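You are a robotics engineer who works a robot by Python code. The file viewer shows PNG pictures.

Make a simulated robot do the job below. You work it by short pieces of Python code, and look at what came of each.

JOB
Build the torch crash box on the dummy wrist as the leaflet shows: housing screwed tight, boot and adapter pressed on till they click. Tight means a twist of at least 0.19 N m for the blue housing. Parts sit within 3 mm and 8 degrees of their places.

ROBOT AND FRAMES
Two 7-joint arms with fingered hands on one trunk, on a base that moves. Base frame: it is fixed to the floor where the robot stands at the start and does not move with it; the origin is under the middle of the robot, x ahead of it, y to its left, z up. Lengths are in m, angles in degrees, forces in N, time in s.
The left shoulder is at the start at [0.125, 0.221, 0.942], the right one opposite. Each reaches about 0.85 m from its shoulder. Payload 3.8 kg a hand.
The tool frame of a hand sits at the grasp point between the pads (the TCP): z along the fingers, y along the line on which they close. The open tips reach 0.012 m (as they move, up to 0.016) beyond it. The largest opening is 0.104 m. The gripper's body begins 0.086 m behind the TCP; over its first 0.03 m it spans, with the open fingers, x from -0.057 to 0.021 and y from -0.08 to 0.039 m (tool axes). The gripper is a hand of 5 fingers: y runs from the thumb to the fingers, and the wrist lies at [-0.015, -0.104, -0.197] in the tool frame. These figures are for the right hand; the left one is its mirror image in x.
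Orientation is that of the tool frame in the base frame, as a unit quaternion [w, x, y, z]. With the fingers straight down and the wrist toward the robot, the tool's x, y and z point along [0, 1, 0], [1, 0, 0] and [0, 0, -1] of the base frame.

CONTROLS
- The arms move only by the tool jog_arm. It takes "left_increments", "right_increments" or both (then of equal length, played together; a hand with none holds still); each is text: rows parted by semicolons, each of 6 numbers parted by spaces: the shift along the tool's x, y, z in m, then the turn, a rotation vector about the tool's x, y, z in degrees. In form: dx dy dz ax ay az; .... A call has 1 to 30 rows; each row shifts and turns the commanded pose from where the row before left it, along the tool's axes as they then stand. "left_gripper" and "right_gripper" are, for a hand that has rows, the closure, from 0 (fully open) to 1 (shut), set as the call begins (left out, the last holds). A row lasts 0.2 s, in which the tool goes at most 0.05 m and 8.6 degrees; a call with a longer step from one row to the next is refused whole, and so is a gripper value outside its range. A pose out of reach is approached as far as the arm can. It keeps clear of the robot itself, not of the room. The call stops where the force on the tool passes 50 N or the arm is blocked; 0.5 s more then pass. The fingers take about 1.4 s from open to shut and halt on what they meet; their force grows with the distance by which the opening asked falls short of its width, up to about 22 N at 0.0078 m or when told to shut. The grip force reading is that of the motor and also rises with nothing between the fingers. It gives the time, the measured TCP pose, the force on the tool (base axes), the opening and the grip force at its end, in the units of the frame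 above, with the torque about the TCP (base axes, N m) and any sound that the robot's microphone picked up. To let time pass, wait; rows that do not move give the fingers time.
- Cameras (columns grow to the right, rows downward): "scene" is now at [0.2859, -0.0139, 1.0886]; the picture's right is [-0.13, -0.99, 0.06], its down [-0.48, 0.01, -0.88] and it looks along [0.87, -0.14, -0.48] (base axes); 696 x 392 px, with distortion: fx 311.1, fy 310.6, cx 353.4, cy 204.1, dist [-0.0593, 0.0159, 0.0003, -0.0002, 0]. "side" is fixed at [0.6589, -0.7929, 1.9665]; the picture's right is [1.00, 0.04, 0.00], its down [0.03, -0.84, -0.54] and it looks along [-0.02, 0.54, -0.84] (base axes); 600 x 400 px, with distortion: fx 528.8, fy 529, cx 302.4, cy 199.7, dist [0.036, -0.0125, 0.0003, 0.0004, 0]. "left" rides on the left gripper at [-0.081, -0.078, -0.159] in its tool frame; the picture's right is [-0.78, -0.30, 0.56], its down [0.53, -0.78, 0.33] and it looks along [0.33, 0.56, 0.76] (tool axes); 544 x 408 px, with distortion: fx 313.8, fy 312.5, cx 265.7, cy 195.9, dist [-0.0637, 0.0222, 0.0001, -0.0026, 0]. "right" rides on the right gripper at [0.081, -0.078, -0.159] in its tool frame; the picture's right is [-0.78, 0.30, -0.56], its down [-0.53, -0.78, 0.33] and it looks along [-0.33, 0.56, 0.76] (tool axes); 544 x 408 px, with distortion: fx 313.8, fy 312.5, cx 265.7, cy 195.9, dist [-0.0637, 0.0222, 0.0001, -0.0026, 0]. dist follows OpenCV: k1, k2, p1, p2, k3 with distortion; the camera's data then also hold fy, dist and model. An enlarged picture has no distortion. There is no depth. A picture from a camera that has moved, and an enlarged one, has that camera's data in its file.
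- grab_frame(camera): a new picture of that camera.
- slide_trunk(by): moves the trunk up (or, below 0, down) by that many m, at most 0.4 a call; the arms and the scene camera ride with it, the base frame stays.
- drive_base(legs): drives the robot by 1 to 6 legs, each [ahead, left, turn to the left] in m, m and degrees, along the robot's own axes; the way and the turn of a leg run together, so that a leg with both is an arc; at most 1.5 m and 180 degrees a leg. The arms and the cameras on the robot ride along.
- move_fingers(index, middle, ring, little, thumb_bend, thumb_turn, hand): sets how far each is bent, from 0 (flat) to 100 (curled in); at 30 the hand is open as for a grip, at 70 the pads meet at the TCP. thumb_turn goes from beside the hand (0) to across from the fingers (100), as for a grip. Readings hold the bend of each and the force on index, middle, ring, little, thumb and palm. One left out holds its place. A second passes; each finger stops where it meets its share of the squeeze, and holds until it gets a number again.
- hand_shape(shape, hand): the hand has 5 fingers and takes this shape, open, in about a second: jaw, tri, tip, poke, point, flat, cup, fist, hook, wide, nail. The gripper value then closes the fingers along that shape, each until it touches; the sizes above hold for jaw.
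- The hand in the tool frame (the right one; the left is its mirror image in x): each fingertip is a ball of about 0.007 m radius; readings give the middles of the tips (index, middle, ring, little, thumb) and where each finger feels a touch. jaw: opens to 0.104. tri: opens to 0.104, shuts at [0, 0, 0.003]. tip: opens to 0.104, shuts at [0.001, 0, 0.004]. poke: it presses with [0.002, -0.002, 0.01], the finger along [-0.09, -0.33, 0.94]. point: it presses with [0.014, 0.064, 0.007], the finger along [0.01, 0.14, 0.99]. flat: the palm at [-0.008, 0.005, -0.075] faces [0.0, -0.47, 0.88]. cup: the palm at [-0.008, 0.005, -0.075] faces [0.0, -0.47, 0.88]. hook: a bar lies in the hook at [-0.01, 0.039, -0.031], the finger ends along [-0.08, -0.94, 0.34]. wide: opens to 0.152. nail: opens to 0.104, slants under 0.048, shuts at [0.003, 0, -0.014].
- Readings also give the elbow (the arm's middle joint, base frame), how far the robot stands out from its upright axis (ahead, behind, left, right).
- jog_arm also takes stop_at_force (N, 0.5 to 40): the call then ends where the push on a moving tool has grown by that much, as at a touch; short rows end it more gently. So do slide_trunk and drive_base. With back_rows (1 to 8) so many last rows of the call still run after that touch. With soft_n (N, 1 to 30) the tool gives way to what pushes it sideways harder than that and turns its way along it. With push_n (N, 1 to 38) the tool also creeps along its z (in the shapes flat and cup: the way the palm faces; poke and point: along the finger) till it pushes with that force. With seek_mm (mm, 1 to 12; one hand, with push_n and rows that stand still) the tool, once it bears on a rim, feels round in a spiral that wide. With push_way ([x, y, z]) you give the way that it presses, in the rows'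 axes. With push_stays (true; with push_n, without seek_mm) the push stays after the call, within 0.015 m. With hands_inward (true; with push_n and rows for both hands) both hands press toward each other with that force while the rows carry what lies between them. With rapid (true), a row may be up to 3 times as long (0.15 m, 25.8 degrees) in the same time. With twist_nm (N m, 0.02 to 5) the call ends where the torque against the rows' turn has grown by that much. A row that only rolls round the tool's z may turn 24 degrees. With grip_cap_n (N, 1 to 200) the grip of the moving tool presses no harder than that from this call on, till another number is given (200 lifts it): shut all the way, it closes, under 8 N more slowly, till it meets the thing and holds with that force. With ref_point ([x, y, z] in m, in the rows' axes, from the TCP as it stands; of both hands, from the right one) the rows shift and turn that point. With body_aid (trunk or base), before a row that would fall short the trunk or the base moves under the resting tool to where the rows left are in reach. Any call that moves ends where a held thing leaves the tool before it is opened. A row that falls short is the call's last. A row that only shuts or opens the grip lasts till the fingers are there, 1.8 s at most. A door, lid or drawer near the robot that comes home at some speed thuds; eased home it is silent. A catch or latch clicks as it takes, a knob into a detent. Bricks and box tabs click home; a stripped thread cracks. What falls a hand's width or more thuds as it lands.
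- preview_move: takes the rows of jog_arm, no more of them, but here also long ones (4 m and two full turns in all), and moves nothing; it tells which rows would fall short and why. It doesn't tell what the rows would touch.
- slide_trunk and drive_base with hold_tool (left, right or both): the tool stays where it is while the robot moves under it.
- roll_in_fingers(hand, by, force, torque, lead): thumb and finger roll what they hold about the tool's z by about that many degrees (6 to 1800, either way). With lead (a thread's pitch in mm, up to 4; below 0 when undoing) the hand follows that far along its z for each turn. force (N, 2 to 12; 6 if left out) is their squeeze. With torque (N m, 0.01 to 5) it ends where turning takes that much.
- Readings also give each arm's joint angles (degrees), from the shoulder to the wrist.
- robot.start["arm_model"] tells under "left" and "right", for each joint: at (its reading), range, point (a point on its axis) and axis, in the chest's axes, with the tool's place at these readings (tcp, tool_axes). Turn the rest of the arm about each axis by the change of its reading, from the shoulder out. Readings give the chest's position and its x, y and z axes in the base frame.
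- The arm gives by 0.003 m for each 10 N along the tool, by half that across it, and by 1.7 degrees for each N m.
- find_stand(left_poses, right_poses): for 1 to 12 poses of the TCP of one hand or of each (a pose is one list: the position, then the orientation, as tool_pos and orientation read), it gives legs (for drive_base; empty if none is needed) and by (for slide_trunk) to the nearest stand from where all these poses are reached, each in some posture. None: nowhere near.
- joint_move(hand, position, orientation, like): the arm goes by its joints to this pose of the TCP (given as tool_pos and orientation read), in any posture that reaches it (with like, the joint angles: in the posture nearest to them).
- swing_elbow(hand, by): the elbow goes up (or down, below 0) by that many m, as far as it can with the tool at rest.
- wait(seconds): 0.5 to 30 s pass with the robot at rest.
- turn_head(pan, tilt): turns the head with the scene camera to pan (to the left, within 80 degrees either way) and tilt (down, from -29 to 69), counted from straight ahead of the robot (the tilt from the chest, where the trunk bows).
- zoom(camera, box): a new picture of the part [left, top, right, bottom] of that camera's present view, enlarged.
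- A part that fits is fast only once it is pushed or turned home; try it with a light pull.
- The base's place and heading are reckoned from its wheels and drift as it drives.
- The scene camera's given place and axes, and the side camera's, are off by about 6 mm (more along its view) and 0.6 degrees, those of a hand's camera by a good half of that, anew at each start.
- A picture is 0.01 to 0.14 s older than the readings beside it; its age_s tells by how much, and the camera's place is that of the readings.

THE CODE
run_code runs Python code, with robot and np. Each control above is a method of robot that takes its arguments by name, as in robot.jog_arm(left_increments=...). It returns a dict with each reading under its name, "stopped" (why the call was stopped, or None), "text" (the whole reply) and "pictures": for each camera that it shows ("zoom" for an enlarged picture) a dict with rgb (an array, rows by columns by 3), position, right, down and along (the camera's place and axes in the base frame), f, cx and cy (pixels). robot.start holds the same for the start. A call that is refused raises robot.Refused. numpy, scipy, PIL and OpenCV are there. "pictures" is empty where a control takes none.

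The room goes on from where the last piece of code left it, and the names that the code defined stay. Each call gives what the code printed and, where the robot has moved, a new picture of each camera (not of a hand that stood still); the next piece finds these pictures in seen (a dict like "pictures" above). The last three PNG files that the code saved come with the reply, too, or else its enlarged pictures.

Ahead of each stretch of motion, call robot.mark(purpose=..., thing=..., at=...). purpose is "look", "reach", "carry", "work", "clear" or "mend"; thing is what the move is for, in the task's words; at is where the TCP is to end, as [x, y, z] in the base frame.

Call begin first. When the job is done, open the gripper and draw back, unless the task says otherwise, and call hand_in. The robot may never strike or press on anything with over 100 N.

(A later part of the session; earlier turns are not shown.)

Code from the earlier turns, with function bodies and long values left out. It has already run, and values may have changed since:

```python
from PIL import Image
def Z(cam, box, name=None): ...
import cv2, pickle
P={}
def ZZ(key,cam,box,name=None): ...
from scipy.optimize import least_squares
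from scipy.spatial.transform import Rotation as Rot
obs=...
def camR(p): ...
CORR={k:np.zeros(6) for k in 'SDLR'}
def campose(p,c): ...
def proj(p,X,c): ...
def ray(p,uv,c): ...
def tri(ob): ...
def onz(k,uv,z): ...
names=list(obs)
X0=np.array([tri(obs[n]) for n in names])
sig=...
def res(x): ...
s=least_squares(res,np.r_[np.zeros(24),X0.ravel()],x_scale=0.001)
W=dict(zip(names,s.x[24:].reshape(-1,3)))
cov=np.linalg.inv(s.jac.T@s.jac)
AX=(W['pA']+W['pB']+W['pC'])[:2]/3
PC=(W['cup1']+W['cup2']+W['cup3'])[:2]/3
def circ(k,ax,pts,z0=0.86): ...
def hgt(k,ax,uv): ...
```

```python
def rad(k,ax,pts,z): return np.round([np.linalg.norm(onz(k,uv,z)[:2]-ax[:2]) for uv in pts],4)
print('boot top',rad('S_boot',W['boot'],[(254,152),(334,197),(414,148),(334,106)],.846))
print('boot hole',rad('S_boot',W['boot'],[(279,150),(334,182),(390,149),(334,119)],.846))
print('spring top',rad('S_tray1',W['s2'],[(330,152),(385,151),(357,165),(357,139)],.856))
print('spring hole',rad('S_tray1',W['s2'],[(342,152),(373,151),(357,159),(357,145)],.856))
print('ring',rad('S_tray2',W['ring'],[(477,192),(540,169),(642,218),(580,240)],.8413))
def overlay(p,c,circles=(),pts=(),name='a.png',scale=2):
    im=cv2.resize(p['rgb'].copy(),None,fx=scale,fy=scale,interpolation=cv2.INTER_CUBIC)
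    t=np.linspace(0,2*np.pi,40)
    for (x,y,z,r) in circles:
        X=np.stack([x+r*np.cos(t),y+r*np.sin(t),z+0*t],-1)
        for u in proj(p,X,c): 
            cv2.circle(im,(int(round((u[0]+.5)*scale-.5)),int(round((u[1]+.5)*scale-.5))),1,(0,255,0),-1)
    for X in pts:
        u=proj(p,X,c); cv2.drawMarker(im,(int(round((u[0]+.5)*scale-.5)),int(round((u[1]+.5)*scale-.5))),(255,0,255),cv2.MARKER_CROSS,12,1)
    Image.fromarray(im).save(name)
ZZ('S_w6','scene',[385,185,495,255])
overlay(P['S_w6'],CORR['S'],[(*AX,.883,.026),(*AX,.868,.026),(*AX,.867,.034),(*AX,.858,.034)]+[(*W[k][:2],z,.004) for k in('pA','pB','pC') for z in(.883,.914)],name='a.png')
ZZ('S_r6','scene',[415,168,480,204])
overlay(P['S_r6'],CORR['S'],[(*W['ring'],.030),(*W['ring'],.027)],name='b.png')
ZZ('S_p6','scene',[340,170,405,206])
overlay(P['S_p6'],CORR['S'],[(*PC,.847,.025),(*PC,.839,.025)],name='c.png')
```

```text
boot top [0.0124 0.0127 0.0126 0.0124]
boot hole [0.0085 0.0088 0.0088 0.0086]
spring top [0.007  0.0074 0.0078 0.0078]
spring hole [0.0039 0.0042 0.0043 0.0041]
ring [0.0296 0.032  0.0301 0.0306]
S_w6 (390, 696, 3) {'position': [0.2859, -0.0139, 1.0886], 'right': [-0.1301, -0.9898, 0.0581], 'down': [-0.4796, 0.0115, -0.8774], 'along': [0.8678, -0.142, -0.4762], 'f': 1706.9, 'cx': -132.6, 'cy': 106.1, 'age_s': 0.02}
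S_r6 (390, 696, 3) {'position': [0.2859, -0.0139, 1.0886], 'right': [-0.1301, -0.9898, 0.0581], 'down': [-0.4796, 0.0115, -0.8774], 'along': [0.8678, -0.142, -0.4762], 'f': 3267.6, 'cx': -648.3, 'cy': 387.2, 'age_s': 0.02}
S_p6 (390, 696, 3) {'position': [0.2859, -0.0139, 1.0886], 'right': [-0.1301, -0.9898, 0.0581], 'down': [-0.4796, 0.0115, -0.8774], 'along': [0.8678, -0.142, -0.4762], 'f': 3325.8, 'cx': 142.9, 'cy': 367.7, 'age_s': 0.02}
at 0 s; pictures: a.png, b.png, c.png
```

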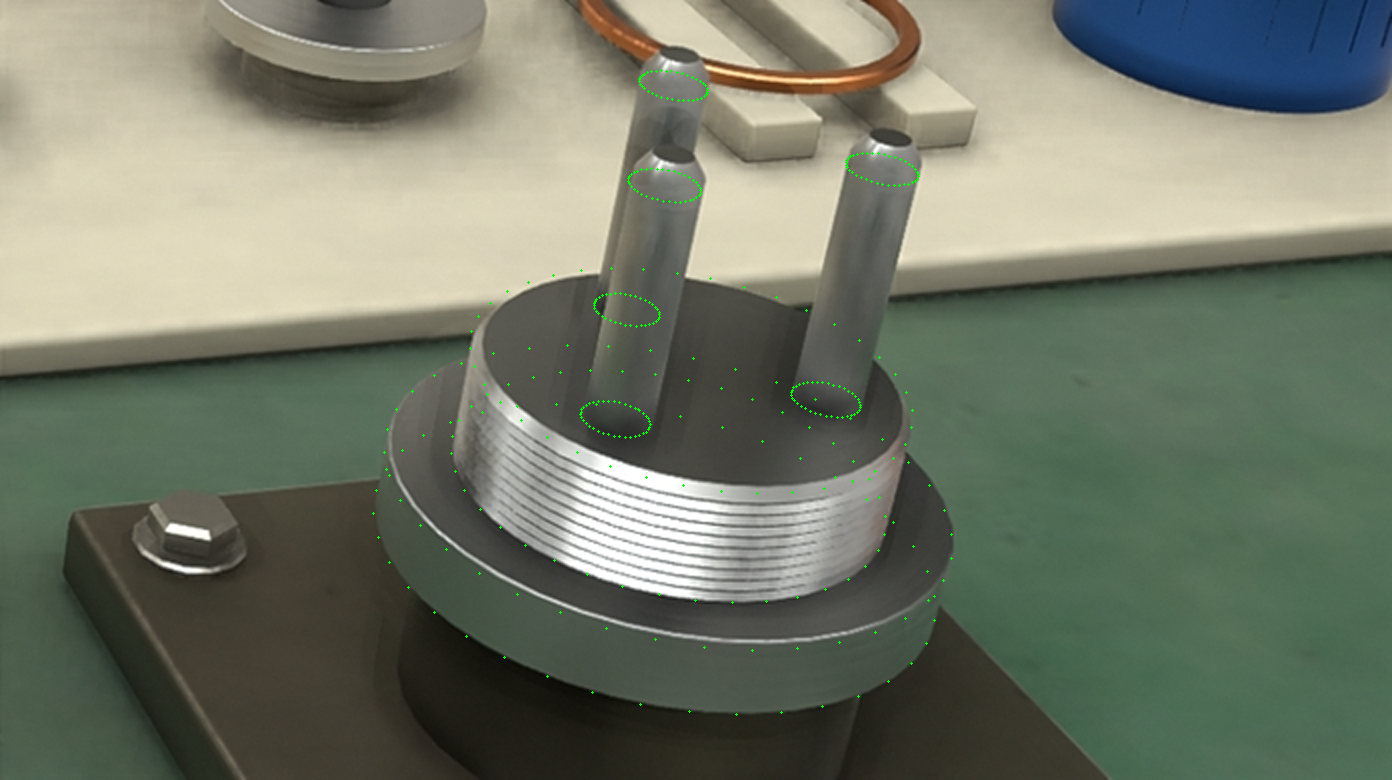

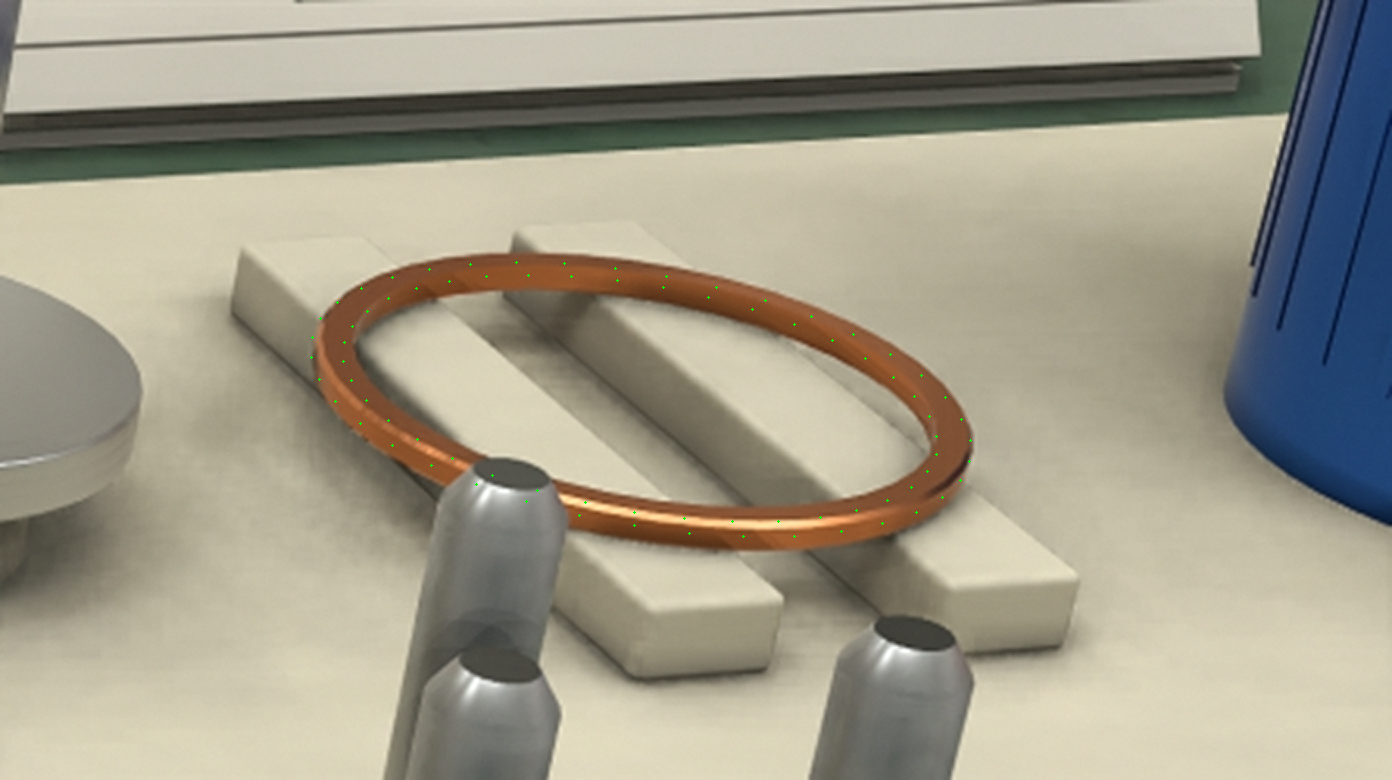

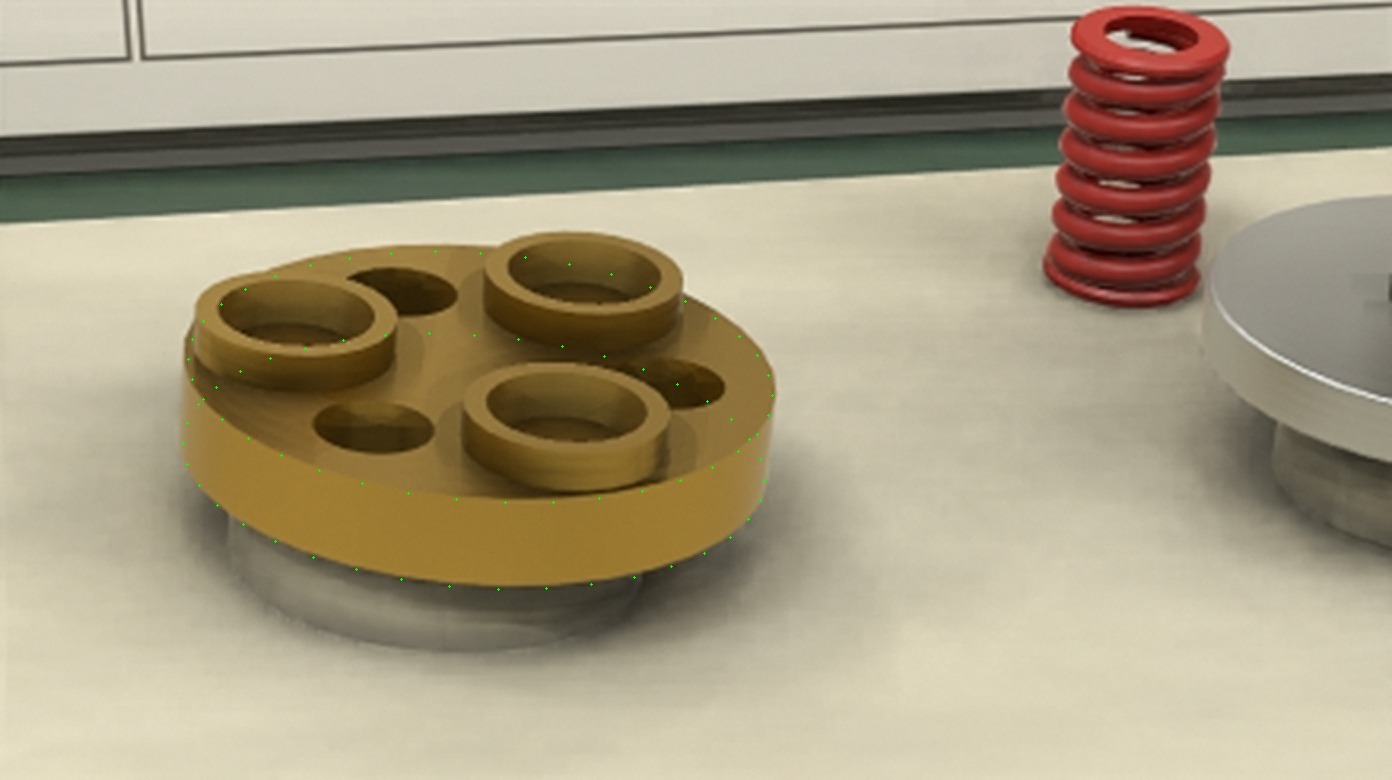

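```python
def Rd(psi,tilt=0,roll=0):
    a=np.radians(psi); R=np.array([[-np.sin(a),np.cos(a),0],[np.cos(a),np.sin(a),0],[0,0,-1.]]).T
    return R@Rot.from_euler('xy',[tilt,roll],degrees=True).as_matrix()
def q2R(q): return Rot.from_quat([q[1],q[2],q[3],q[0]]).as_matrix()
def R2q(R): q=Rot.from_matrix(R).as_quat(); return [float(q[3]),float(q[0]),float(q[1]),float(q[2])]
LAST=dict(robot.start)
def pose(h): return np.array(LAST[h+'_tool_pos'],float),q2R(LAST[h+'_orientation'])
def inc(p0,R0,p1,R1): return np.r_[R0.T@(p1-p0),np.degrees(Rot.from_matrix(R0.T@R1).as_rotvec())]
def txt(rows): return '; '.join(' '.join('%.5f'%v for v in r) for r in rows)
def prev(h,wps):
    p,R=pose(h); rows=[]
    for p1,R1 in wps:
        p1=np.array(p1,float); rows.append(inc(p,R,p1,R1)); p,R=p1,R1
    return robot.preview_move(**{h+'_increments':txt(rows)})['text']
for nm,pt in (('ring',[.8086,-.28,.843]),('s3',[.846,-.183,.85]),('fix',[.619,-.185,.88]),('fixhi',[.619,-.185,1.06]),('b1',[.7976,.068,.848])):
    for psi in (0,45,97):
        print(nm,psi,prev('right',[([pt[0]-.02,pt[1],max(pt[2],1.0)],Rd(psi)),(pt,Rd(psi))]))
ps=[list(pt)+R2q(Rd(psi)) for pt,psi in (([.8086,-.28,.843],97),([.846,-.183,.85],90),([.619,-.185,.88],90),([.619,-.185,1.06],60),([.7976,.068,.848],60),([.619,-.185,.94],0),([.815,-.377,.89],30))]
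print(robot.find_stand(right_poses=ps)['text'])
```

```text
ring 0 every row is in reach
right fingertips at the last pose, as now bent (base frame): [[0.866, -0.274, 0.84], [0.867, -0.291, 0.839], [0.867, -0.308, 0.843], [0.865, -0.323, 0.862], [0.749, -0.28, 0.841]]
ring 45 right hand would fall short: row 1, 2 (row 1: the arm is stretched; short by 0.06 m and 7.0 degrees; no clear posture reaches the last pose from here; it does with the base 0.1 m ahead and 0.0 to the left; it does with the tool turned by [0.0, -30.0, 0.0] degrees about the base axes; with body_aid the robot looks for a place from which the rows are in reach)
right fingertips at the last pose, as now bent (base frame): [[0.844, -0.235, 0.84], [0.857, -0.246, 0.839], [0.869, -0.258, 0.843], [0.878, -0.27, 0.862], [0.766, -0.322, 0.841]]
ring 97 right hand would fall short: row 1, 2 (row 1: the arm is stretched; short by 0.141 m and 36.0 degrees; no clear posture reaches the last pose from here; it does with the base 0.2 m ahead and 0.0 to the left; with body_aid the robot looks for a place from which the rows are in reach)
right fingertips at the last pose, as now bent (base frame): [[0.795, -0.224, 0.84], [0.811, -0.22, 0.839], [0.828, -0.218, 0.843], [0.843, -0.219, 0.862], [0.815, -0.339, 0.841]]
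s3 0 right hand would fall short: row 1, 2 (row 1: the arm is stretched; short by 0.041 m and 0.0 degrees; the last pose is in reach with the trunk moved by -0.05 m; with body_aid the robot looks for a place from which the rows are in reach)
right fingertips at the last pose, as now bent (base frame): [[0.903, -0.177, 0.847], [0.904, -0.194, 0.846], [0.904, -0.211, 0.85], [0.902, -0.226, 0.869], [0.786, -0.183, 0.848]]
s3 45 right hand would fall short: row 1, 2 (row 1: the arm is stretched; short by 0.09 m and 9.0 degrees; no clear posture reaches the last pose from here; it does with the base 0.1 m ahead and 0.0 to the left; it does with the tool turned by [0.0, -30.0, 0.0] degrees about the base axes; with body_aid the robot looks for a place from which the rows are in reach)
right fingertips at the last pose, as now bent (base frame): [[0.882, -0.138, 0.847], [0.894, -0.149, 0.846], [0.906, -0.161, 0.85], [0.916, -0.173, 0.869], [0.803, -0.225, 0.848]]
s3 97 right hand would fall short: row 1, 2 (row 1: the arm is stretched; short by 0.17 m and 37.0 degrees; no clear posture reaches the last pose from here; it does with the base 0.2 m ahead and 0.0 to the left; with body_aid the robot looks for a place from which the rows are in reach)
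right fingertips at the last pose, as now bent (base frame): [[0.832, -0.127, 0.847], [0.849, -0.123, 0.846], [0.865, -0.121, 0.85], [0.881, -0.121, 0.869], [0.852, -0.242, 0.848]]
fix 0 every row is in reach
right fingertips at the last pose, as now bent (base frame): [[0.676, -0.179, 0.877], [0.677, -0.196, 0.876], [0.677, -0.213, 0.88], [0.675, -0.228, 0.899], [0.559, -0.186, 0.878]]
fix 45 every row is in reach
right fingertips at the last pose, as now bent (base frame): [[0.655, -0.14, 0.877], [0.667, -0.152, 0.876], [0.679, -0.164, 0.88], [0.689, -0.176, 0.899], [0.576, -0.227, 0.878]]
fix 97 every row is in reach
right fingertips at the last pose, as now bent (base frame): [[0.605, -0.129, 0.877], [0.622, -0.126, 0.876], [0.638, -0.124, 0.88], [0.654, -0.124, 0.899], [0.625, -0.244, 0.878]]
fixhi 0 every row is in reach
right fingertips at the last pose, as now bent (base frame): [[0.676, -0.179, 1.057], [0.677, -0.196, 1.056], [0.677, -0.213, 1.06], [0.675, -0.228, 1.079], [0.559, -0.185, 1.058]]
fixhi 45 every row is in reach
right fingertips at the last pose, as now bent (base frame): [[0.654, -0.14, 1.057], [0.667, -0.151, 1.056], [0.679, -0.163, 1.06], [0.688, -0.175, 1.079], [0.576, -0.227, 1.058]]
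fixhi 97 every row is in reach
right fingertips at the last pose, as now bent (base frame): [[0.605, -0.128, 1.057], [0.621, -0.125, 1.056], [0.638, -0.123, 1.06], [0.653, -0.123, 1.079], [0.625, -0.244, 1.058]]
b1 0 right hand would fall short: row 1, 2 (row 1: the arm is stretched; short by 0.06 m and 0.0 degrees; no clear posture reaches the last pose from here; it does with the base 0.1 m ahead and 0.0 to the left; it does with the tool turned by [21.0, -21.0, 0.0] degrees about the base axes; with body_aid the robot looks for a place from which the rows are in reach)
right fingertips at the last pose, as now bent (base frame): [[0.854, 0.074, 0.845], [0.855, 0.057, 0.844], [0.855, 0.04, 0.848], [0.853, 0.025, 0.867], [0.737, 0.068, 0.846]]
b1 45 right hand would fall short: row 1, 2 (row 1: the arm is stretched; short by 0.074 m and 6.0 degrees; no clear posture reaches the last pose from here; it does with the base 0.1 m ahead and 0.0 to the left; it does with the tool turned by [21.0, -21.0, 0.0] degrees about the base axes; with body_aid the robot looks for a place from which the rows are in reach)
right fingertips at the last pose, as now bent (base frame): [[0.833, 0.113, 0.845], [0.846, 0.102, 0.844], [0.858, 0.09, 0.848], [0.867, 0.078, 0.867], [0.755, 0.026, 0.846]]
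b1 97 right hand would fall short: row 1, 2 (row 1: the arm is stretched; short by 0.155 m and 26.0 degrees; no clear posture reaches the last pose from here; it does with the base 0.2 m ahead and 0.0 to the left; with body_aid the robot looks for a place from which the rows are in reach)
right fingertips at the last pose, as now bent (base frame): [[0.783, 0.124, 0.845], [0.8, 0.128, 0.844], [0.817, 0.13, 0.848], [0.832, 0.129, 0.867], [0.804, 0.009, 0.846]]
legs: [[0.15, -0.15, 0.0], [0.0, 0.0, 30.0]]
by: 0.0
at 0 s; pictures: scene, side
```

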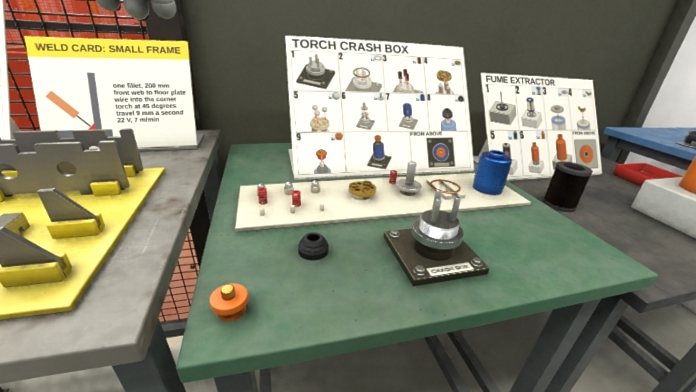

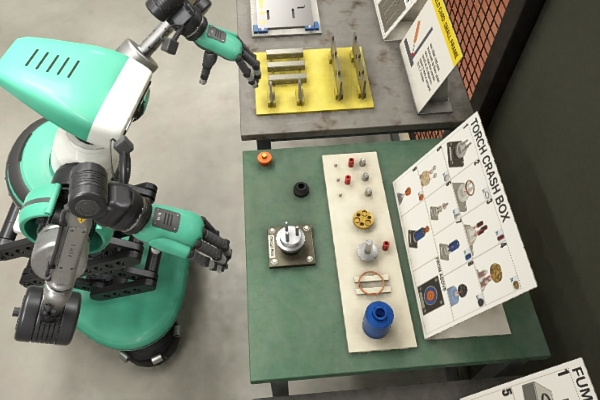

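```python
ZZ('D_base','side',[0,140,330,400],'a.png')
ZZ('R_floor','right',[0,150,330,408],'b.png')
ZZ('D_leaf','side',[350,90,600,370],'c.png')
```

```text
D_base (396, 600, 3) {'position': [0.6589, -0.7929, 1.9665], 'right': [0.9991, 0.0412, 0.0], 'down': [0.0346, -0.8381, -0.5445], 'along': [-0.0225, 0.544, -0.8388], 'f': 808.5, 'cx': 463.9, 'cy': 91.1, 'age_s': 0.03}
R_floor (410, 544, 3) {'position': [0.3831, -0.2971, 1.3186], 'right': [0.2983, -0.776, 0.5558], 'down': [-0.777, -0.5356, -0.3309], 'along': [0.5545, -0.3331, -0.7627], 'f': 476.9, 'cx': 430.9, 'cy': 72.2, 'age_s': 0.037}
D_leaf (396, 600, 3) {'position': [0.6589, -0.7929, 1.9665], 'right': [0.9991, 0.0412, 0.0], 'down': [0.0346, -0.8381, -0.5445], 'along': [-0.0225, 0.544, -0.8388], 'f': 750.2, 'cx': 169.4, 'cy': 155.2, 'age_s': 0.03}
at 0 s; pictures: a.png, b.png, c.png
```

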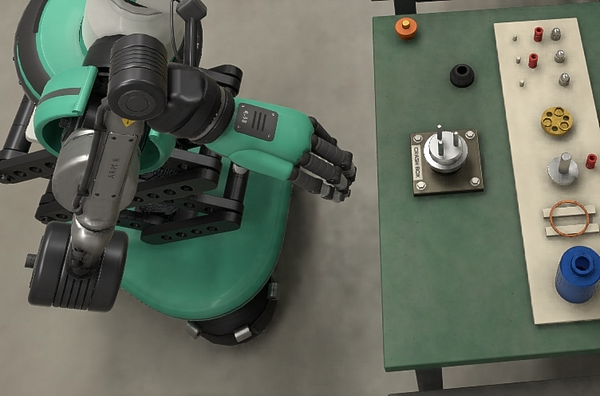

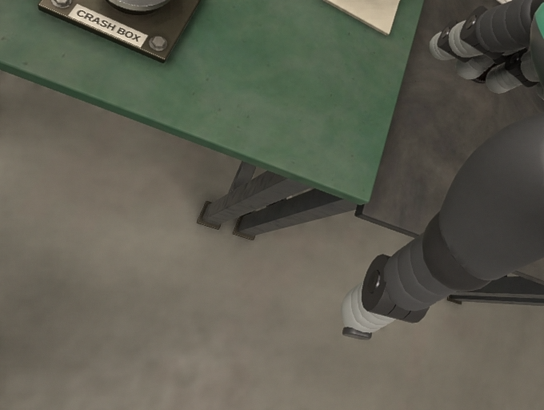

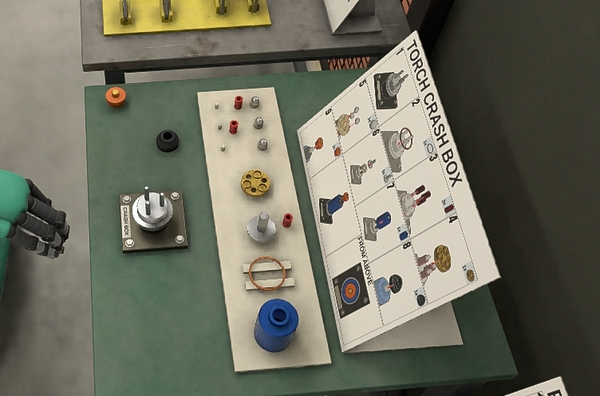

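```python
print('base front',onz('D_base',(292,200),.25),onz('D_base',(275,270),.25),onz('D_base',(272,315),.1),onz('D_base',(230,345),.05))
print('table NR',onz('D_base',(386,367),.822),'leg foot R',onz('R_floor',(208,216),0),onz('R_floor',(245,232),0))
print('leg foot L',onz('L_boot',(405,385),0), 'left table corner',onz('D_leaf',(82,66),.85))
ZZ('S_leaf','scene',[270,20,500,200])
print(onz('D_leaf',(297,130),.83),onz('D_leaf',(343,350),.83))
Image.fromarray(P['S_leaf']['rgb']).save('a.png')
AM=robot.start['arm_model']
def fk(h,q):
    m=AM[h]; R=np.eye(3); t=np.zeros(3); pts=[]
    for i in range(7):
        a=np.array(m['axis'][i]); a/=np.linalg.norm(a); c=np.array(m['point'][i])
        pts.append(R@c+t)
        Ri=Rot.from_rotvec(a*np.radians(q[i]-m['at'][i])).as_matrix()
        t=R@(c-Ri@c)+t; R=R@Ri
    return R@np.array(m['tcp'])+t, R@np.array(m['tool_axes']).T, np.array(pts)
CH=np.array(robot.start['chest axes']).T; CP=np.array(robot.start['chest position'])
p,R,pts=fk('right',AM['right']['at']); print(CH@p+CP,CH@R, pts@CH.T+CP)
```

```text
base front [0.24441244 0.01079121 0.25      ] [ 0.23285761 -0.15930908  0.25      ] [ 0.20613992 -0.21284491  0.1       ] [ 0.10766292 -0.27165491  0.05      ]
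table NR [ 0.55156719 -0.50279107  0.822     ] leg foot R [ 0.60114391 -0.45563189  0.        ] [ 6.03758376e-01 -5.55210106e-01  2.22044605e-16]
leg foot L [0.52668794 0.06745975 0.        ] left table corner [0.46783319 0.13351344 0.85      ]
S_leaf (390, 696, 3) {'position': [0.2859, -0.0139, 1.0886], 'right': [-0.1301, -0.9898, 0.0581], 'down': [-0.4796, 0.0115, -0.8774], 'along': [0.8678, -0.142, -0.4762], 'f': 650.7, 'cx': 278.9, 'cy': 398.0, 'age_s': 0.02}
[0.87524506 0.01417014 0.83      ] [ 0.92263471 -0.39855194  0.83      ]
[ 0.46148186 -0.37763377  1.16132281] [[-8.93600000e-04  1.00004260e+00 -6.70200000e-04]
 [ 1.00000004e+00  8.59240000e-04  9.13200000e-05]
 [ 6.14000000e-05 -6.70110000e-04 -1.00004260e+00]] [[ 0.12539166 -0.15200001  0.94181137]
 [ 0.12543248 -0.22100002  0.94189576]
 [ 0.14817751 -0.29930387  0.97389144]
 [ 0.21298662 -0.46881552  1.07251236]
 [ 0.26320052 -0.46352639  1.16913264]
 [ 0.35721283 -0.39264752  1.3585658 ]
 [ 0.3902652  -0.39264486  1.31464824]]
at 0 s; pictures: a.png
```

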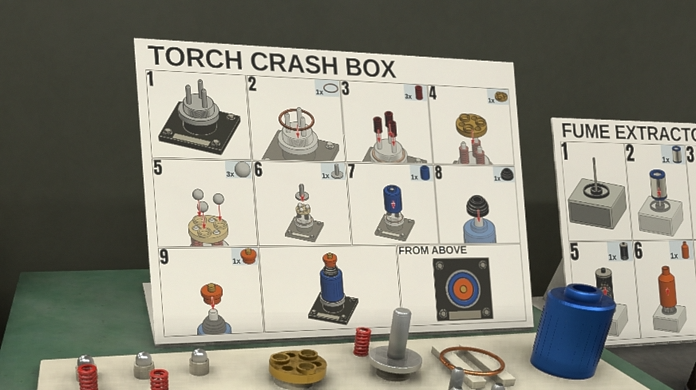

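```python
for n,o in (('TL',{'S_leaf':(135,38),'D_leaf':(415,30)}),('TR',{'S_leaf':(513,62),'D_leaf':(499,278)}),('BL',{'S_leaf':(155,343),'D_leaf':(297,130)})):
    W['lf'+n]=tri(o); print(n,W['lf'+n])
def tost(st,pt,R):
    Rz=Rot.from_euler('z',st[2],degrees=True).as_matrix()
    return Rz.T@(np.array(pt,float)-[st[0],st[1],0]),Rz.T@R
tests={'ring':([.8086,-.28,.843],(70,97)),'s3':([.846,-.183,.85],(80,97)),'s3hi':([.82,-.183,.96],(80,97)),'fix':([.619,-.185,.87],(30,60,90)),'fixhi':([.619,-.185,1.07],(0,30,60,90)),'fixtop':([.619,-.185,.93],(-30,0,120)),'b1':([.7976,.068,.848],(45,70,97)),'house':([.815,-.377,.89],(20,60)),'adap':([.537,.071,.84],(60,90))}
for st in ((.17,-.15,30),(.2,-.12,20),(.2,-.08,10),(.2,-.17,35)):
    print('STAND',st)
    for nm,(pt,psis) in tests.items():
        out=[]
        for psi in psis:
            p1,R1=tost(st,pt,Rd(psi))
            t=prev('right',[([p1[0],p1[1],max(p1[2],0.98)],R1),(p1,R1)]).split('\n')[0]
            out.append((psi,'ok' if t.startswith('every') else t[28:130]))
        print('  ',nm,out)
r=robot.preview_move(right_increments='0 0 0.1 0 0 0'); print(r.keys())
```

```text
TL [1.02184382 0.02879064 1.08849547]
TR [ 1.06848182 -0.38664116  1.08838542]
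BL [0.87509226 0.01361504 0.83030722]
STAND (0.17, -0.15, 30)
   ring [(70, 'ok'), (97, 'ok')]
   s3 [(80, 'ok'), (97, 'ok')]
   s3hi [(80, 'ok'), (97, 'ok')]
   fix [(30, ' row 2 (row 2: joint 4 at its end (1 is at the shoulder); short by 0.079 m and 0.0 degrees; the last p'), (60, ' row 2 (row 2: joint 4 at its end (1 is at the shoulder); short by 0.037 m and 0.0 degrees; the last p'), (90, 'ok')]
   fixhi [(0, ' row 1, 2 (row 1: joint 1, 6 at its end (1 is at the shoulder); short by 0.155 m and 27.0 degrees; ano'), (30, 'ok'), (60, 'ok'), (90, 'ok')]
   fixtop [(-30, ' row 1, 2 (row 1: joint 1, 6 at its end (1 is at the shoulder); short by 0.202 m and 52.0 degrees; ano'), (0, ' row 1, 2 (row 1: joint 1, 6 at its end (1 is at the shoulder); short by 0.096 m and 12.0 degrees; the'), (120, 'ok')]
   b1 [(45, 'ok'), (70, 'ok'), (97, 'ok')]
   house [(20, 'ok'), (60, 'ok')]
   adap [(60, 'ok'), (90, 'ok')]
STAND (0.2, -0.12, 20)
   ring [(70, 'ok'), (97, 'ok')]
   s3 [(80, 'ok'), (97, 'ok')]
   s3hi [(80, 'ok'), (97, 'ok')]
   fix [(30, ' row 2 (row 2: joint 4 at its end (1 is at the shoulder); short by 0.079 m and 0.0 degrees; the last p'), (60, ' row 2 (row 2: joint 4 at its end (1 is at the shoulder); short by 0.042 m and 0.0 degrees; the last p'), (90, 'ok')]
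   fixhi [(0, ' row 1, 2 (row 1: joint 1, 6 at its end (1 is at the shoulder); short by 0.161 m and 15.0 degrees; ano'), (30, 'ok'), (60, 'ok'), (90, 'ok')]
   fixtop [(-30, ' row 1, 2 (row 1: joint 1, 6 at its end (1 is at the shoulder); short by 0.21 m and 39.0 degrees; the '), (0, ' row 2 (row 2: joint 4 at its end (1 is at the shoulder); short by 0.018 m and 0.0 degrees; the last p'), (120, 'ok')]
   b1 [(45, 'ok'), (70, 'ok'), (97, 'ok')]
   house [(20, 'ok'), (60, 'ok')]
   adap [(60, " row 1, 2 (row 1: the arm would meet the robot's body; short by 0.026 m and 2.0 degrees; another postu"), (90, 'ok')]
STAND (0.2, -0.08, 10)
   ring [(70, 'ok'), (97, 'ok')]
   s3 [(80, 'ok'), (97, 'ok')]
   s3hi [(80, 'ok'), (97, 'ok')]
   fix [(30, ' row 2 (row 2: joint 4 at its end (1 is at the shoulder); short by 0.054 m and 0.0 degrees; the last p'), (60, 'ok'), (90, 'ok')]
   fixhi [(0, 'ok'), (30, 'ok'), (60, 'ok'), (90, 'ok')]
   fixtop [(-30, ' row 1, 2 (row 1: joint 1, 6 at its end (1 is at the shoulder); short by 0.116 m and 17.0 degrees; the'), (0, 'ok'), (120, 'ok')]
   b1 [(45, 'ok'), (70, 'ok'), (97, 'ok')]
   house [(20, 'ok'), (60, 'ok')]
   adap [(60, " row 1, 2 (row 1: the arm would meet the robot's body; short by 0.057 m and 6.0 degrees; another postu"), (90, 'ok')]
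STAND (0.2, -0.17, 35)
   ring [(70, 'ok'), (97, 'ok')]
   s3 [(80, 'ok'), (97, 'ok')]
   s3hi [(80, 'ok'), (97, 'ok')]
   fix [(30, ' row 2 (row 2: joint 4 at its end (1 is at the shoulder); short by 0.102 m and 0.0 degrees; the last p'), (60, ' row 2 (row 2: joint 4 at its end (1 is at the shoulder); short by 0.077 m and 0.0 degrees; the last p'), (90, ' row 2 (row 2: joint 4 at its end (1 is at the shoulder); short by 0.019 m and 0.0 degrees; the last p')]
   fixhi [(0, ' row 1, 2 (row 1: joint 1, 6 at its end (1 is at the shoulder); short by 0.188 m and 33.0 degrees; ano'), (30, ' row 1, 2 (row 1: joint 1, 6 at its end (1 is at the shoulder); short by 0.161 m and 4.0 degrees; anot'), (60, 'ok'), (90, 'ok')]
   fixtop [(-30, ' row 1, 2 (row 1: joint 1, 6 at its end (1 is at the shoulder); short by 0.233 m and 60.0 degrees; the'), (0, ' row 1, 2 (row 1: joint 1, 6 at its end (1 is at the shoulder); short by 0.212 m and 29.0 degrees; the'), (120, 'ok')]
   b1 [(45, 'ok'), (70, 'ok'), (97, 'ok')]
   house [(20, 'ok'), (60, 'ok')]
   adap [(60, " row 2 (row 2: the arm would meet the robot's body; short by 0.118 m and 0.0 degrees; another posture "), (90, 'ok')]
dict_keys(['stopped', 'text', 'every row is in reach', 'right fingertips at the last pose, as now bent (base frame)', 'pictures'])
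at 0 s; pictures: scene, side
```

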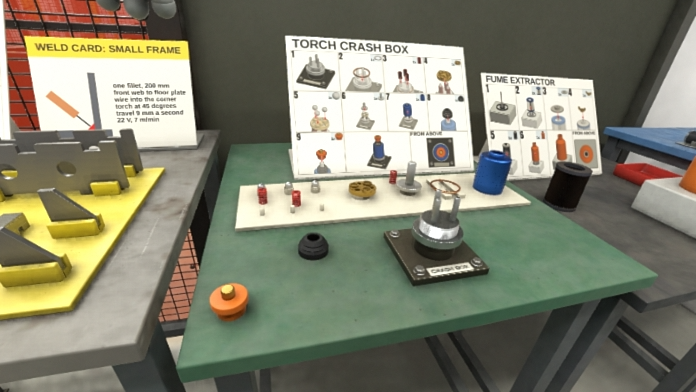

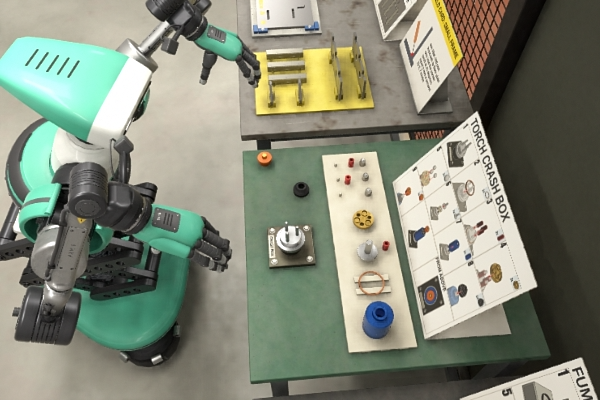

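```python
def rv(a,th):
    K=np.array([[0,-a[2],a[1]],[a[2],0,-a[0]],[-a[1],a[0],0]]); return np.eye(3)+np.sin(th)*K+(1-np.cos(th))*K@K
AXS={h:[np.array(a)/np.linalg.norm(a) for a in AM[h]['axis']] for h in AM}
def fkj(h,q):
    m=AM[h]; R=np.eye(3); t=np.zeros(3); pts=[];ax=[]
    for i in range(7):
        a=AXS[h][i]; c=np.array(m['point'][i]); pts.append(R@c+t); ax.append(R@a)
        Ri=rv(a,np.radians(q[i]-m['at'][i])); t=R@(c-Ri@c)+t; R=R@Ri
    p=R@np.array(m['tcp'])+t; pts=np.array(pts);ax=np.array(ax)
    return p,R@np.array(m['tool_axes']).T,pts,np.vstack([np.cross(ax,p-pts).T,ax.T])
def ik(h,p,R,q0,it=60):
    q=np.array(q0,float); lo,hi=np.array(AM[h]['range']).T
    for _ in range(it):
        pp,RR,pts,J=fkj(h,q); e=np.r_[p-pp,0.3*Rot.from_matrix(R@RR.T).as_rotvec()]; J=J.copy(); J[3:]*=.3
        if np.linalg.norm(e)<3e-4: return q,pts
        dq=J.T@np.linalg.solve(J@J.T+1e-4*np.eye(6),e); dq*=min(1,.4/np.abs(dq).max()); q=np.clip(q+np.degrees(dq),lo,hi)
    return None,None
rng=np.random.default_rng(0)
def sols(st,pt,R,n=25,h='right'):
    p1,R1=tost(st,pt,R); pc=CH.T@(p1-CP); Rc=CH.T@R1; out=[]; lo,hi=np.array(AM[h]['range']).T
    Rz=Rot.from_euler('z',st[2],degrees=True).as_matrix()
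    for i in range(n):
        q0=np.array(AM[h]['at'])+rng.normal(0,1,7)*[60,30,40,30,50,30,50]+[-50,0,0,0,0,40,0]
        q,pts=ik(h,pc,Rc,np.clip(q0,lo,hi))
        if q is not None: out.append((np.min(np.minimum(q-lo,hi-q)),q,Rz@(CH@pts[3]+CP)+[st[0],st[1],0]))
    return sorted(out,key=lambda s:-s[0])
for st in ((.13,-.12,25),(.17,-.08,15),(.2,-.05,7)):
    print('STAND',st)
    for nm,pt,psi in (('ring',[.8086,-.28,.843],75),('s3',[.846,-.183,.85],90),('fix',[.619,-.185,.87],75),('fix',[.619,-.185,.93],60),('fixhi',[.619,-.185,1.07],60),('b1',[.7976,.068,.848],60),('adap',[.537,.071,.84],90)):
        S=sols(st,pt,Rd(psi))
        if S: print('  ',nm,psi,len(S),'margin',round(S[0][0]),np.round(S[0][1]),np.round(S[0][2],2),'elbow z',np.round([min(s[2][2] for s in S),max(s[2][2] for s in S)],2))
        else: print('  ',nm,psi,'none')
```

```text
STAND (0.13, -0.12, 25)
   ring 75 24 margin 36 [134.  86. -95.  89. 118. -79. -46.] [ 0.5  -0.51  0.96] elbow z [0.81 0.97]
   s3 90 24 margin 34 [ 136.   65. -103.   73.  128.  -79.  -58.] [ 0.57 -0.44  0.99] elbow z [0.85 1.03]
   fix 75 24 margin 10 [ 57. 133. -22. 134. 152. -48. -42.] [ 0.36 -0.5   1.12] elbow z [0.78 1.14]
   fix 60 23 margin 12 [156.  95. -91. 132. 112. -85.   9.] [ 0.46 -0.53  0.94] elbow z [0.94 1.13]
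   fixhi 60 25 margin 25 [ 47. 119.  23. 110. 139. -81.  -2.] [ 0.41 -0.51  1.09] elbow z [0.98 1.12]
   b1 60 23 margin 49 [121.  41. -83.  86.  88. -65.  11.] [ 0.62 -0.32  0.98] elbow z [0.87 1.09]
   adap 90 23 margin 17 [ 144.   47. -102.  127.  103.  -50.   16.] [ 0.59 -0.36  1.05] elbow z [0.76 1.1 ]
STAND (0.17, -0.08, 15)
   ring 75 21 margin 37 [123.  79. -85.  92. 119. -78. -46.] [ 0.5  -0.51  0.96] elbow z [0.84 1.01]
   s3 90 21 margin 34 [ 134.   58. -101.   76.  130.  -77.  -58.] [ 0.57 -0.44  1.  ] elbow z [0.86 1.06]
   fix 75 22 margin 8 [ 152.   94. -100.  136.  118.  -75.  -14.] [ 0.43 -0.54  0.94] elbow z [0.78 1.18]
   fix 60 23 margin 10 [ 59. 119.  -3. 134. 137. -60. -10.] [ 0.36 -0.52  1.07] elbow z [0.85 1.14]
   fixhi 60 24 margin 23 [ 35. 117.  38. 111. 141. -81.  -3.] [ 0.41 -0.5   1.09] elbow z [0.98 1.13]
   b1 60 25 margin 49 [121.  34. -83.  90.  88. -65.  13.] [ 0.63 -0.33  0.98] elbow z [0.84 1.14]
   adap 90 21 margin 15 [ 154.   37. -108.  129.  111.  -41.   14.] [ 0.58 -0.36  1.1 ] elbow z [0.88 1.14]
STAND (0.2, -0.05, 7)
   ring 75 23 margin 39 [131.  72. -95.  92. 123. -76. -48.] [ 0.5  -0.51  0.97] elbow z [0.87 1.03]
   s3 90 23 margin 36 [129.  52. -94.  77. 128. -79. -58.] [ 0.57 -0.44  0.99] elbow z [0.84 1.08]
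   fix 75 23 margin 7 [ 153.   88. -102.  137.  121.  -72.  -17.] [ 0.42 -0.54  0.96] elbow z [0.94 1.12]
   fix 60 24 margin 9 [ 43. 106.  17. 135. 130. -66.  -5.] [ 0.38 -0.53  1.04] elbow z [0.84 1.17]
   fixhi 60 25 margin 25 [ 14. 114.  62. 112. 139. -84.  -1.] [ 0.42 -0.5   1.08] elbow z [0.98 1.18]
   b1 60 24 margin 48 [118.  27. -79.  91.  86. -67.  13.] [ 0.63 -0.33  0.97] elbow z [0.84 1.14]
   adap 90 24 margin 13 [ 155.   31. -105.  131.  114.  -38.   12.] [ 0.57 -0.35  1.11] elbow z [0.78 1.15]
at 0 s; pictures: none, as the robot has not moved
```

```python
tests={'ring':([.8086,-.28,.843],(70,85,97)),'s3':([.846,-.183,.85],(80,97)),'s3hi':([.83,-.183,.96],(80,97)),'fix':([.619,-.185,.87],(45,60,75,90)),'fixhi':([.619,-.185,1.07],(0,30,60,90)),'fixtop':([.619,-.185,.93],(0,20,120,140)),'b1':([.7976,.068,.848],(45,70,97)),'house':([.815,-.377,.89],(20,60,90)),'adap':([.537,.071,.84],(60,90))}
for st in ((.11,-.12,25),(.12,-.11,25)):
    print('STAND',st)
    for nm,(pt,psis) in tests.items():
        out=[]
        for psi in psis:
            p1,R1=tost(st,pt,Rd(psi))
            t=prev('right',[([p1[0],p1[1],max(p1[2],0.95)],R1),(p1,R1)]).split('\n')[0]
            out.append((psi,'ok' if t.startswith('every') else t[28:130]))
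        print('  ',nm,out)
print(onz('S_leaf',(694,385),.83))
ZZ('S_right','scene',[480,100,696,300],'a.png');
```

```text
STAND (0.11, -0.12, 25)
   ring [(70, 'ok'), (85, 'ok'), (97, 'ok')]
   s3 [(80, 'ok'), (97, 'ok')]
   s3hi [(80, 'ok'), (97, 'ok')]
   fix [(45, 'ok'), (60, 'ok'), (75, 'ok'), (90, 'ok')]
   fixhi [(0, ' row 1, 2 (row 1: joint 1, 6 at its end (1 is at the shoulder); short by 0.046 m and 9.0 degrees; anot'), (30, 'ok'), (60, 'ok'), (90, 'ok')]
   fixtop [(0, 'ok'), (20, 'ok'), (120, 'ok'), (140, 'ok')]
   b1 [(45, 'ok'), (70, 'ok'), (97, 'ok')]
   house [(20, 'ok'), (60, 'ok'), (90, 'ok')]
   adap [(60, 'ok'), (90, 'ok')]
STAND (0.12, -0.11, 25)
   ring [(70, 'ok'), (85, 'ok'), (97, 'ok')]
   s3 [(80, 'ok'), (97, 'ok')]
   s3hi [(80, 'ok'), (97, 'ok')]
   fix [(45, 'ok'), (60, 'ok'), (75, 'ok'), (90, 'ok')]
   fixhi [(0, ' row 1, 2 (row 1: joint 1, 6 at its end (1 is at the shoulder); short by 0.081 m and 14.0 degrees; ano'), (30, 'ok'), (60, 'ok'), (90, 'ok')]
   fixtop [(0, 'ok'), (20, 'ok'), (120, 'ok'), (140, 'ok')]
   b1 [(45, 'ok'), (70, 'ok'), (97, 'ok')]
   house [(20, 'ok'), (60, 'ok'), (90, 'ok')]
   adap [(60, 'ok'), (90, 'ok')]
[ 0.77420483 -0.49039723  0.83      ]
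S_right (390, 696, 3) {'position': [0.2859, -0.0139, 1.0886], 'right': [-0.1301, -0.9898, 0.0581], 'down': [-0.4796, 0.0115, -0.8774], 'along': [0.8678, -0.142, -0.4762], 'f': 572.5, 'cx': -19.7, 'cy': 203.0, 'age_s': 0.02}
at 0 s; pictures: scene, side, a.png
```

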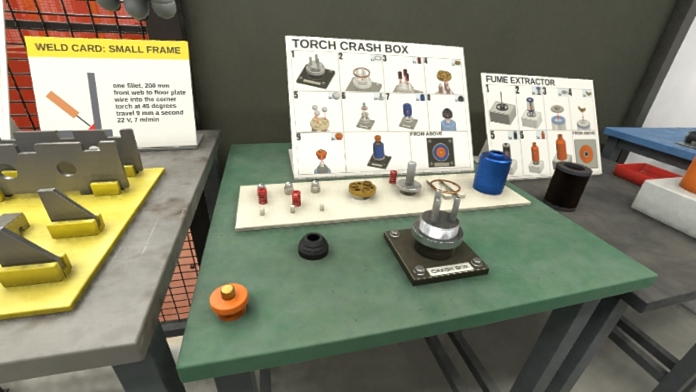

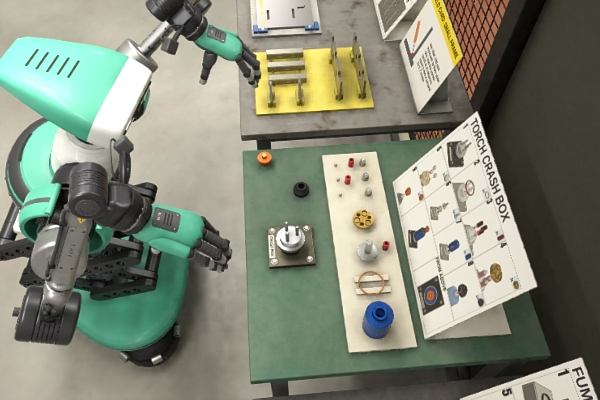

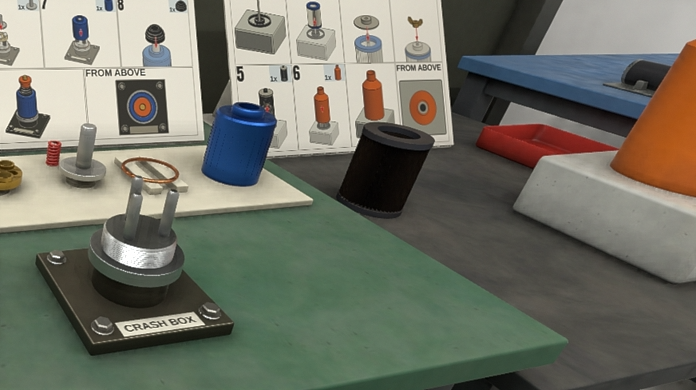

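```python
KEYS=['clock','{h}_tool_pos','{h}_force','{h}_torque','{h}_grip_width','{h}_gripper_force','{h}_finger forces','{h}_elbow','{h}_joint angles']
def upd(r,h='right',show=True):
    for k,v in r.items():
        if k not in('pictures',): LAST[k]=v
    if show:
        p,R=pose(h)
        print('stopped:',r.get('stopped'),'| psi %.1f'%np.degrees(np.arctan2(R[1,1],R[0,1])),'zaxis',np.round(R[:,2],3),'|',{k.format(h=h).replace(h+'_',''):r.get(k.format(h=h)) for k in KEYS})
        extra=[l for l in r['text'].split('\n') if not any(l.startswith(a) for a in('left_','right_','clock','trunk','robot x','stands','chest','head'))]
        if extra: print('   TEXT:',extra)
    return r
robot.mark(purpose='reach',thing='copper ring on the tray (drive up to the bench)',at=[0.688,-0.267,1.161])
r=upd(robot.drive_base(legs=[[0.082,-0.142,25]]))
print(r['text'])
r=upd(robot.turn_head(pan=-42,tilt=14))
```

```text
stopped: None | psi 25.1 zaxis [ 0.002 -0.001 -1.   ] | {'clock': 1.8, 'tool_pos': [0.6858, -0.2722, 1.1619], 'force': [-0.1, 0.8, 0.0], 'torque': [0.01, -0.02, -0.02], 'grip_width': 0.1034, 'gripper_force': 0.1, 'finger forces': [0.0, 0.1, 0.1, 0.0, 0.1, 0.0], 'elbow': [0.4992, -0.4594, 1.0714], 'joint angles': [168.6, 63.3, -81.3, 82.2, 95.0, -115.2, 20.5]}
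clock: 1.8
left_tool_pos: [0.4978, 0.1498, 1.1029]
left_orientation: [0.0, 0.537, 0.843, 0.0]
left_force: [0.1, 0.7, -0.4]
left_torque: [-0.01, 0.0, 0.01]
left_grip_width: 0.1039
left_gripper_force: 0.0
left_shape: jaw
left_bend: [30.0, 30.0, 30.0, 30.0, 30.0, 97.0]
left_finger forces: [0.1, 0.1, 0.0, 0.1, 0.0, 0.1]
left_fingertips: [[-0.0066, 0.0579, 0.0024], [0.0115, 0.0596, 0.0037], [0.0279, 0.06, -0.0002], [0.0436, 0.0573, -0.0192], [-0.0005, -0.0593, 0.0021]]
left_joint angles: [148.5, 32.9, -63.4, 99.1, 91.9, -115.2, 66.1]
left_elbow: [0.2593, 0.3379, 1.0973]
right_tool_pos: [0.6858, -0.2722, 1.1619]
right_orientation: [0.001, 0.537, 0.844, 0.0]
right_force: [-0.1, 0.8, 0.0]
right_torque: [0.01, -0.02, -0.02]
right_grip_width: 0.1034
right_gripper_force: 0.1
right_shape: jaw
right_bend: [30.0, 30.0, 30.0, 30.0, 30.0, 97.0]
right_finger forces: [0.0, 0.1, 0.1, 0.0, 0.1, 0.0]
right_fingertips: [[0.0061, 0.0584, 0.0031], [-0.0116, 0.0594, 0.004], [-0.0275, 0.0596, 0.0004], [-0.0424, 0.0569, -0.0189], [0.0008, -0.0587, 0.0017]]
right_joint angles: [168.6, 63.3, -81.3, 82.2, 95.0, -115.2, 20.5]
right_elbow: [0.4992, -0.4594, 1.0714]
trunk travel left (down, up): [-0.054, 0.402]
robot x, y, heading: [0.1118, -0.1233, 24.8]
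stands out: [0.544, 0.364, 0.434, 0.531]
chest position: [0.1883, -0.0872, 0.9576]
chest axes: [[0.8277, 0.3864, -0.407], [-0.4232, 0.906, -0.0006], [0.3685, 0.1728, 0.9134]]
head pan, tilt: [-8.2, 4.6]
stopped: None | psi 25.1 zaxis [-0.003 -0.001 -1.   ] | {'clock': 3.2, 'tool_pos': [0.6862, -0.2723, 1.1602], 'force': [-0.2, 0.0, 0.2], 'torque': [-0.01, 0.01, -0.02], 'grip_width': 0.1034, 'gripper_force': 0.0, 'finger forces': [0.0, 0.0, 0.1, 0.1, 0.1, 0.0], 'elbow': [0.4992, -0.4594, 1.0714], 'joint angles': [168.7, 63.3, -81.3, 82.1, 95.0, -115.3, 20.5]}
at 3 s; pictures: scene, right, left, side
```

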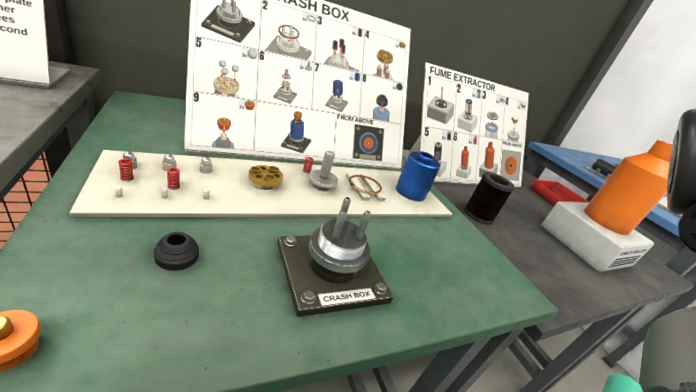

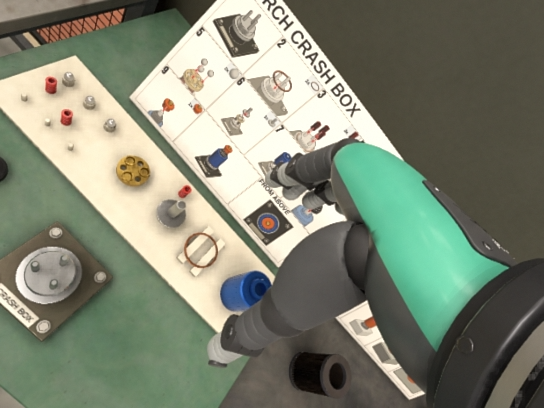

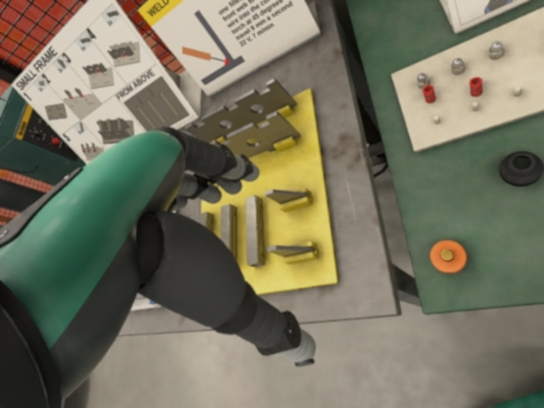

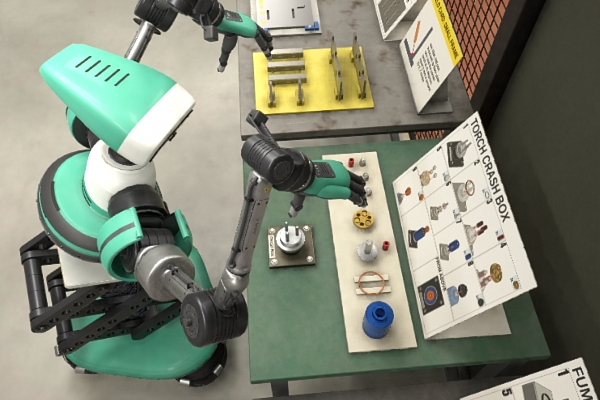

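```python
def ZZ(key,cam,box,name=None):
    p=Z(cam,box,name); P[key]=p; return p
ZZ('S1_w','scene',[270,190,400,320],'a.png');ZZ('S1_t1','scene',[65,140,225,225],'b.png');ZZ('S1_t2','scene',[240,135,460,225],'c.png');
```

```text
at 3 s; pictures: a.png, b.png, c.png
```

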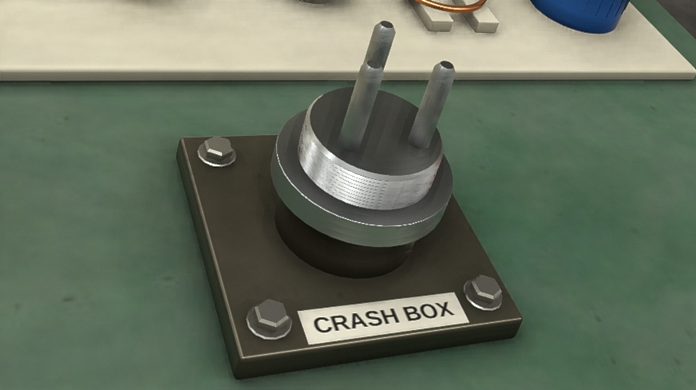

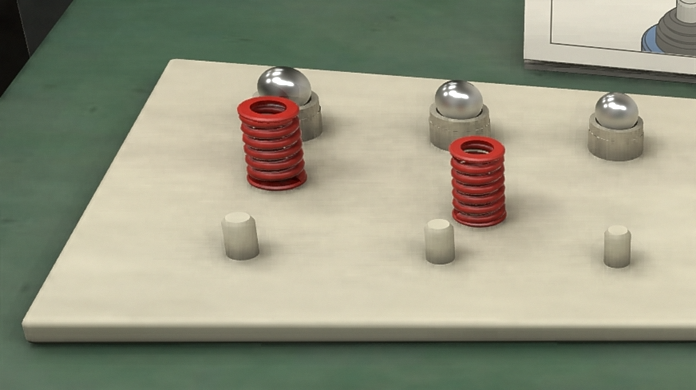

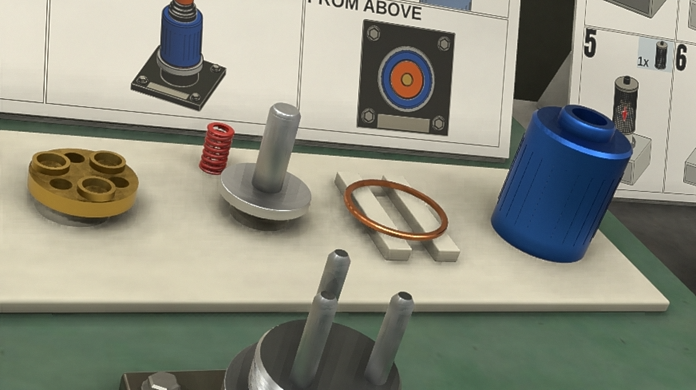

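```python
ZZ('R1_w','right',[0,215,130,340],'a.png');ZZ('R1_t1','right',[5,50,145,160],'b.png');ZZ('R1_t2','right',[105,150,275,310],'c.png');
```

```text
at 3 s; pictures: a.png, b.png, c.png
```

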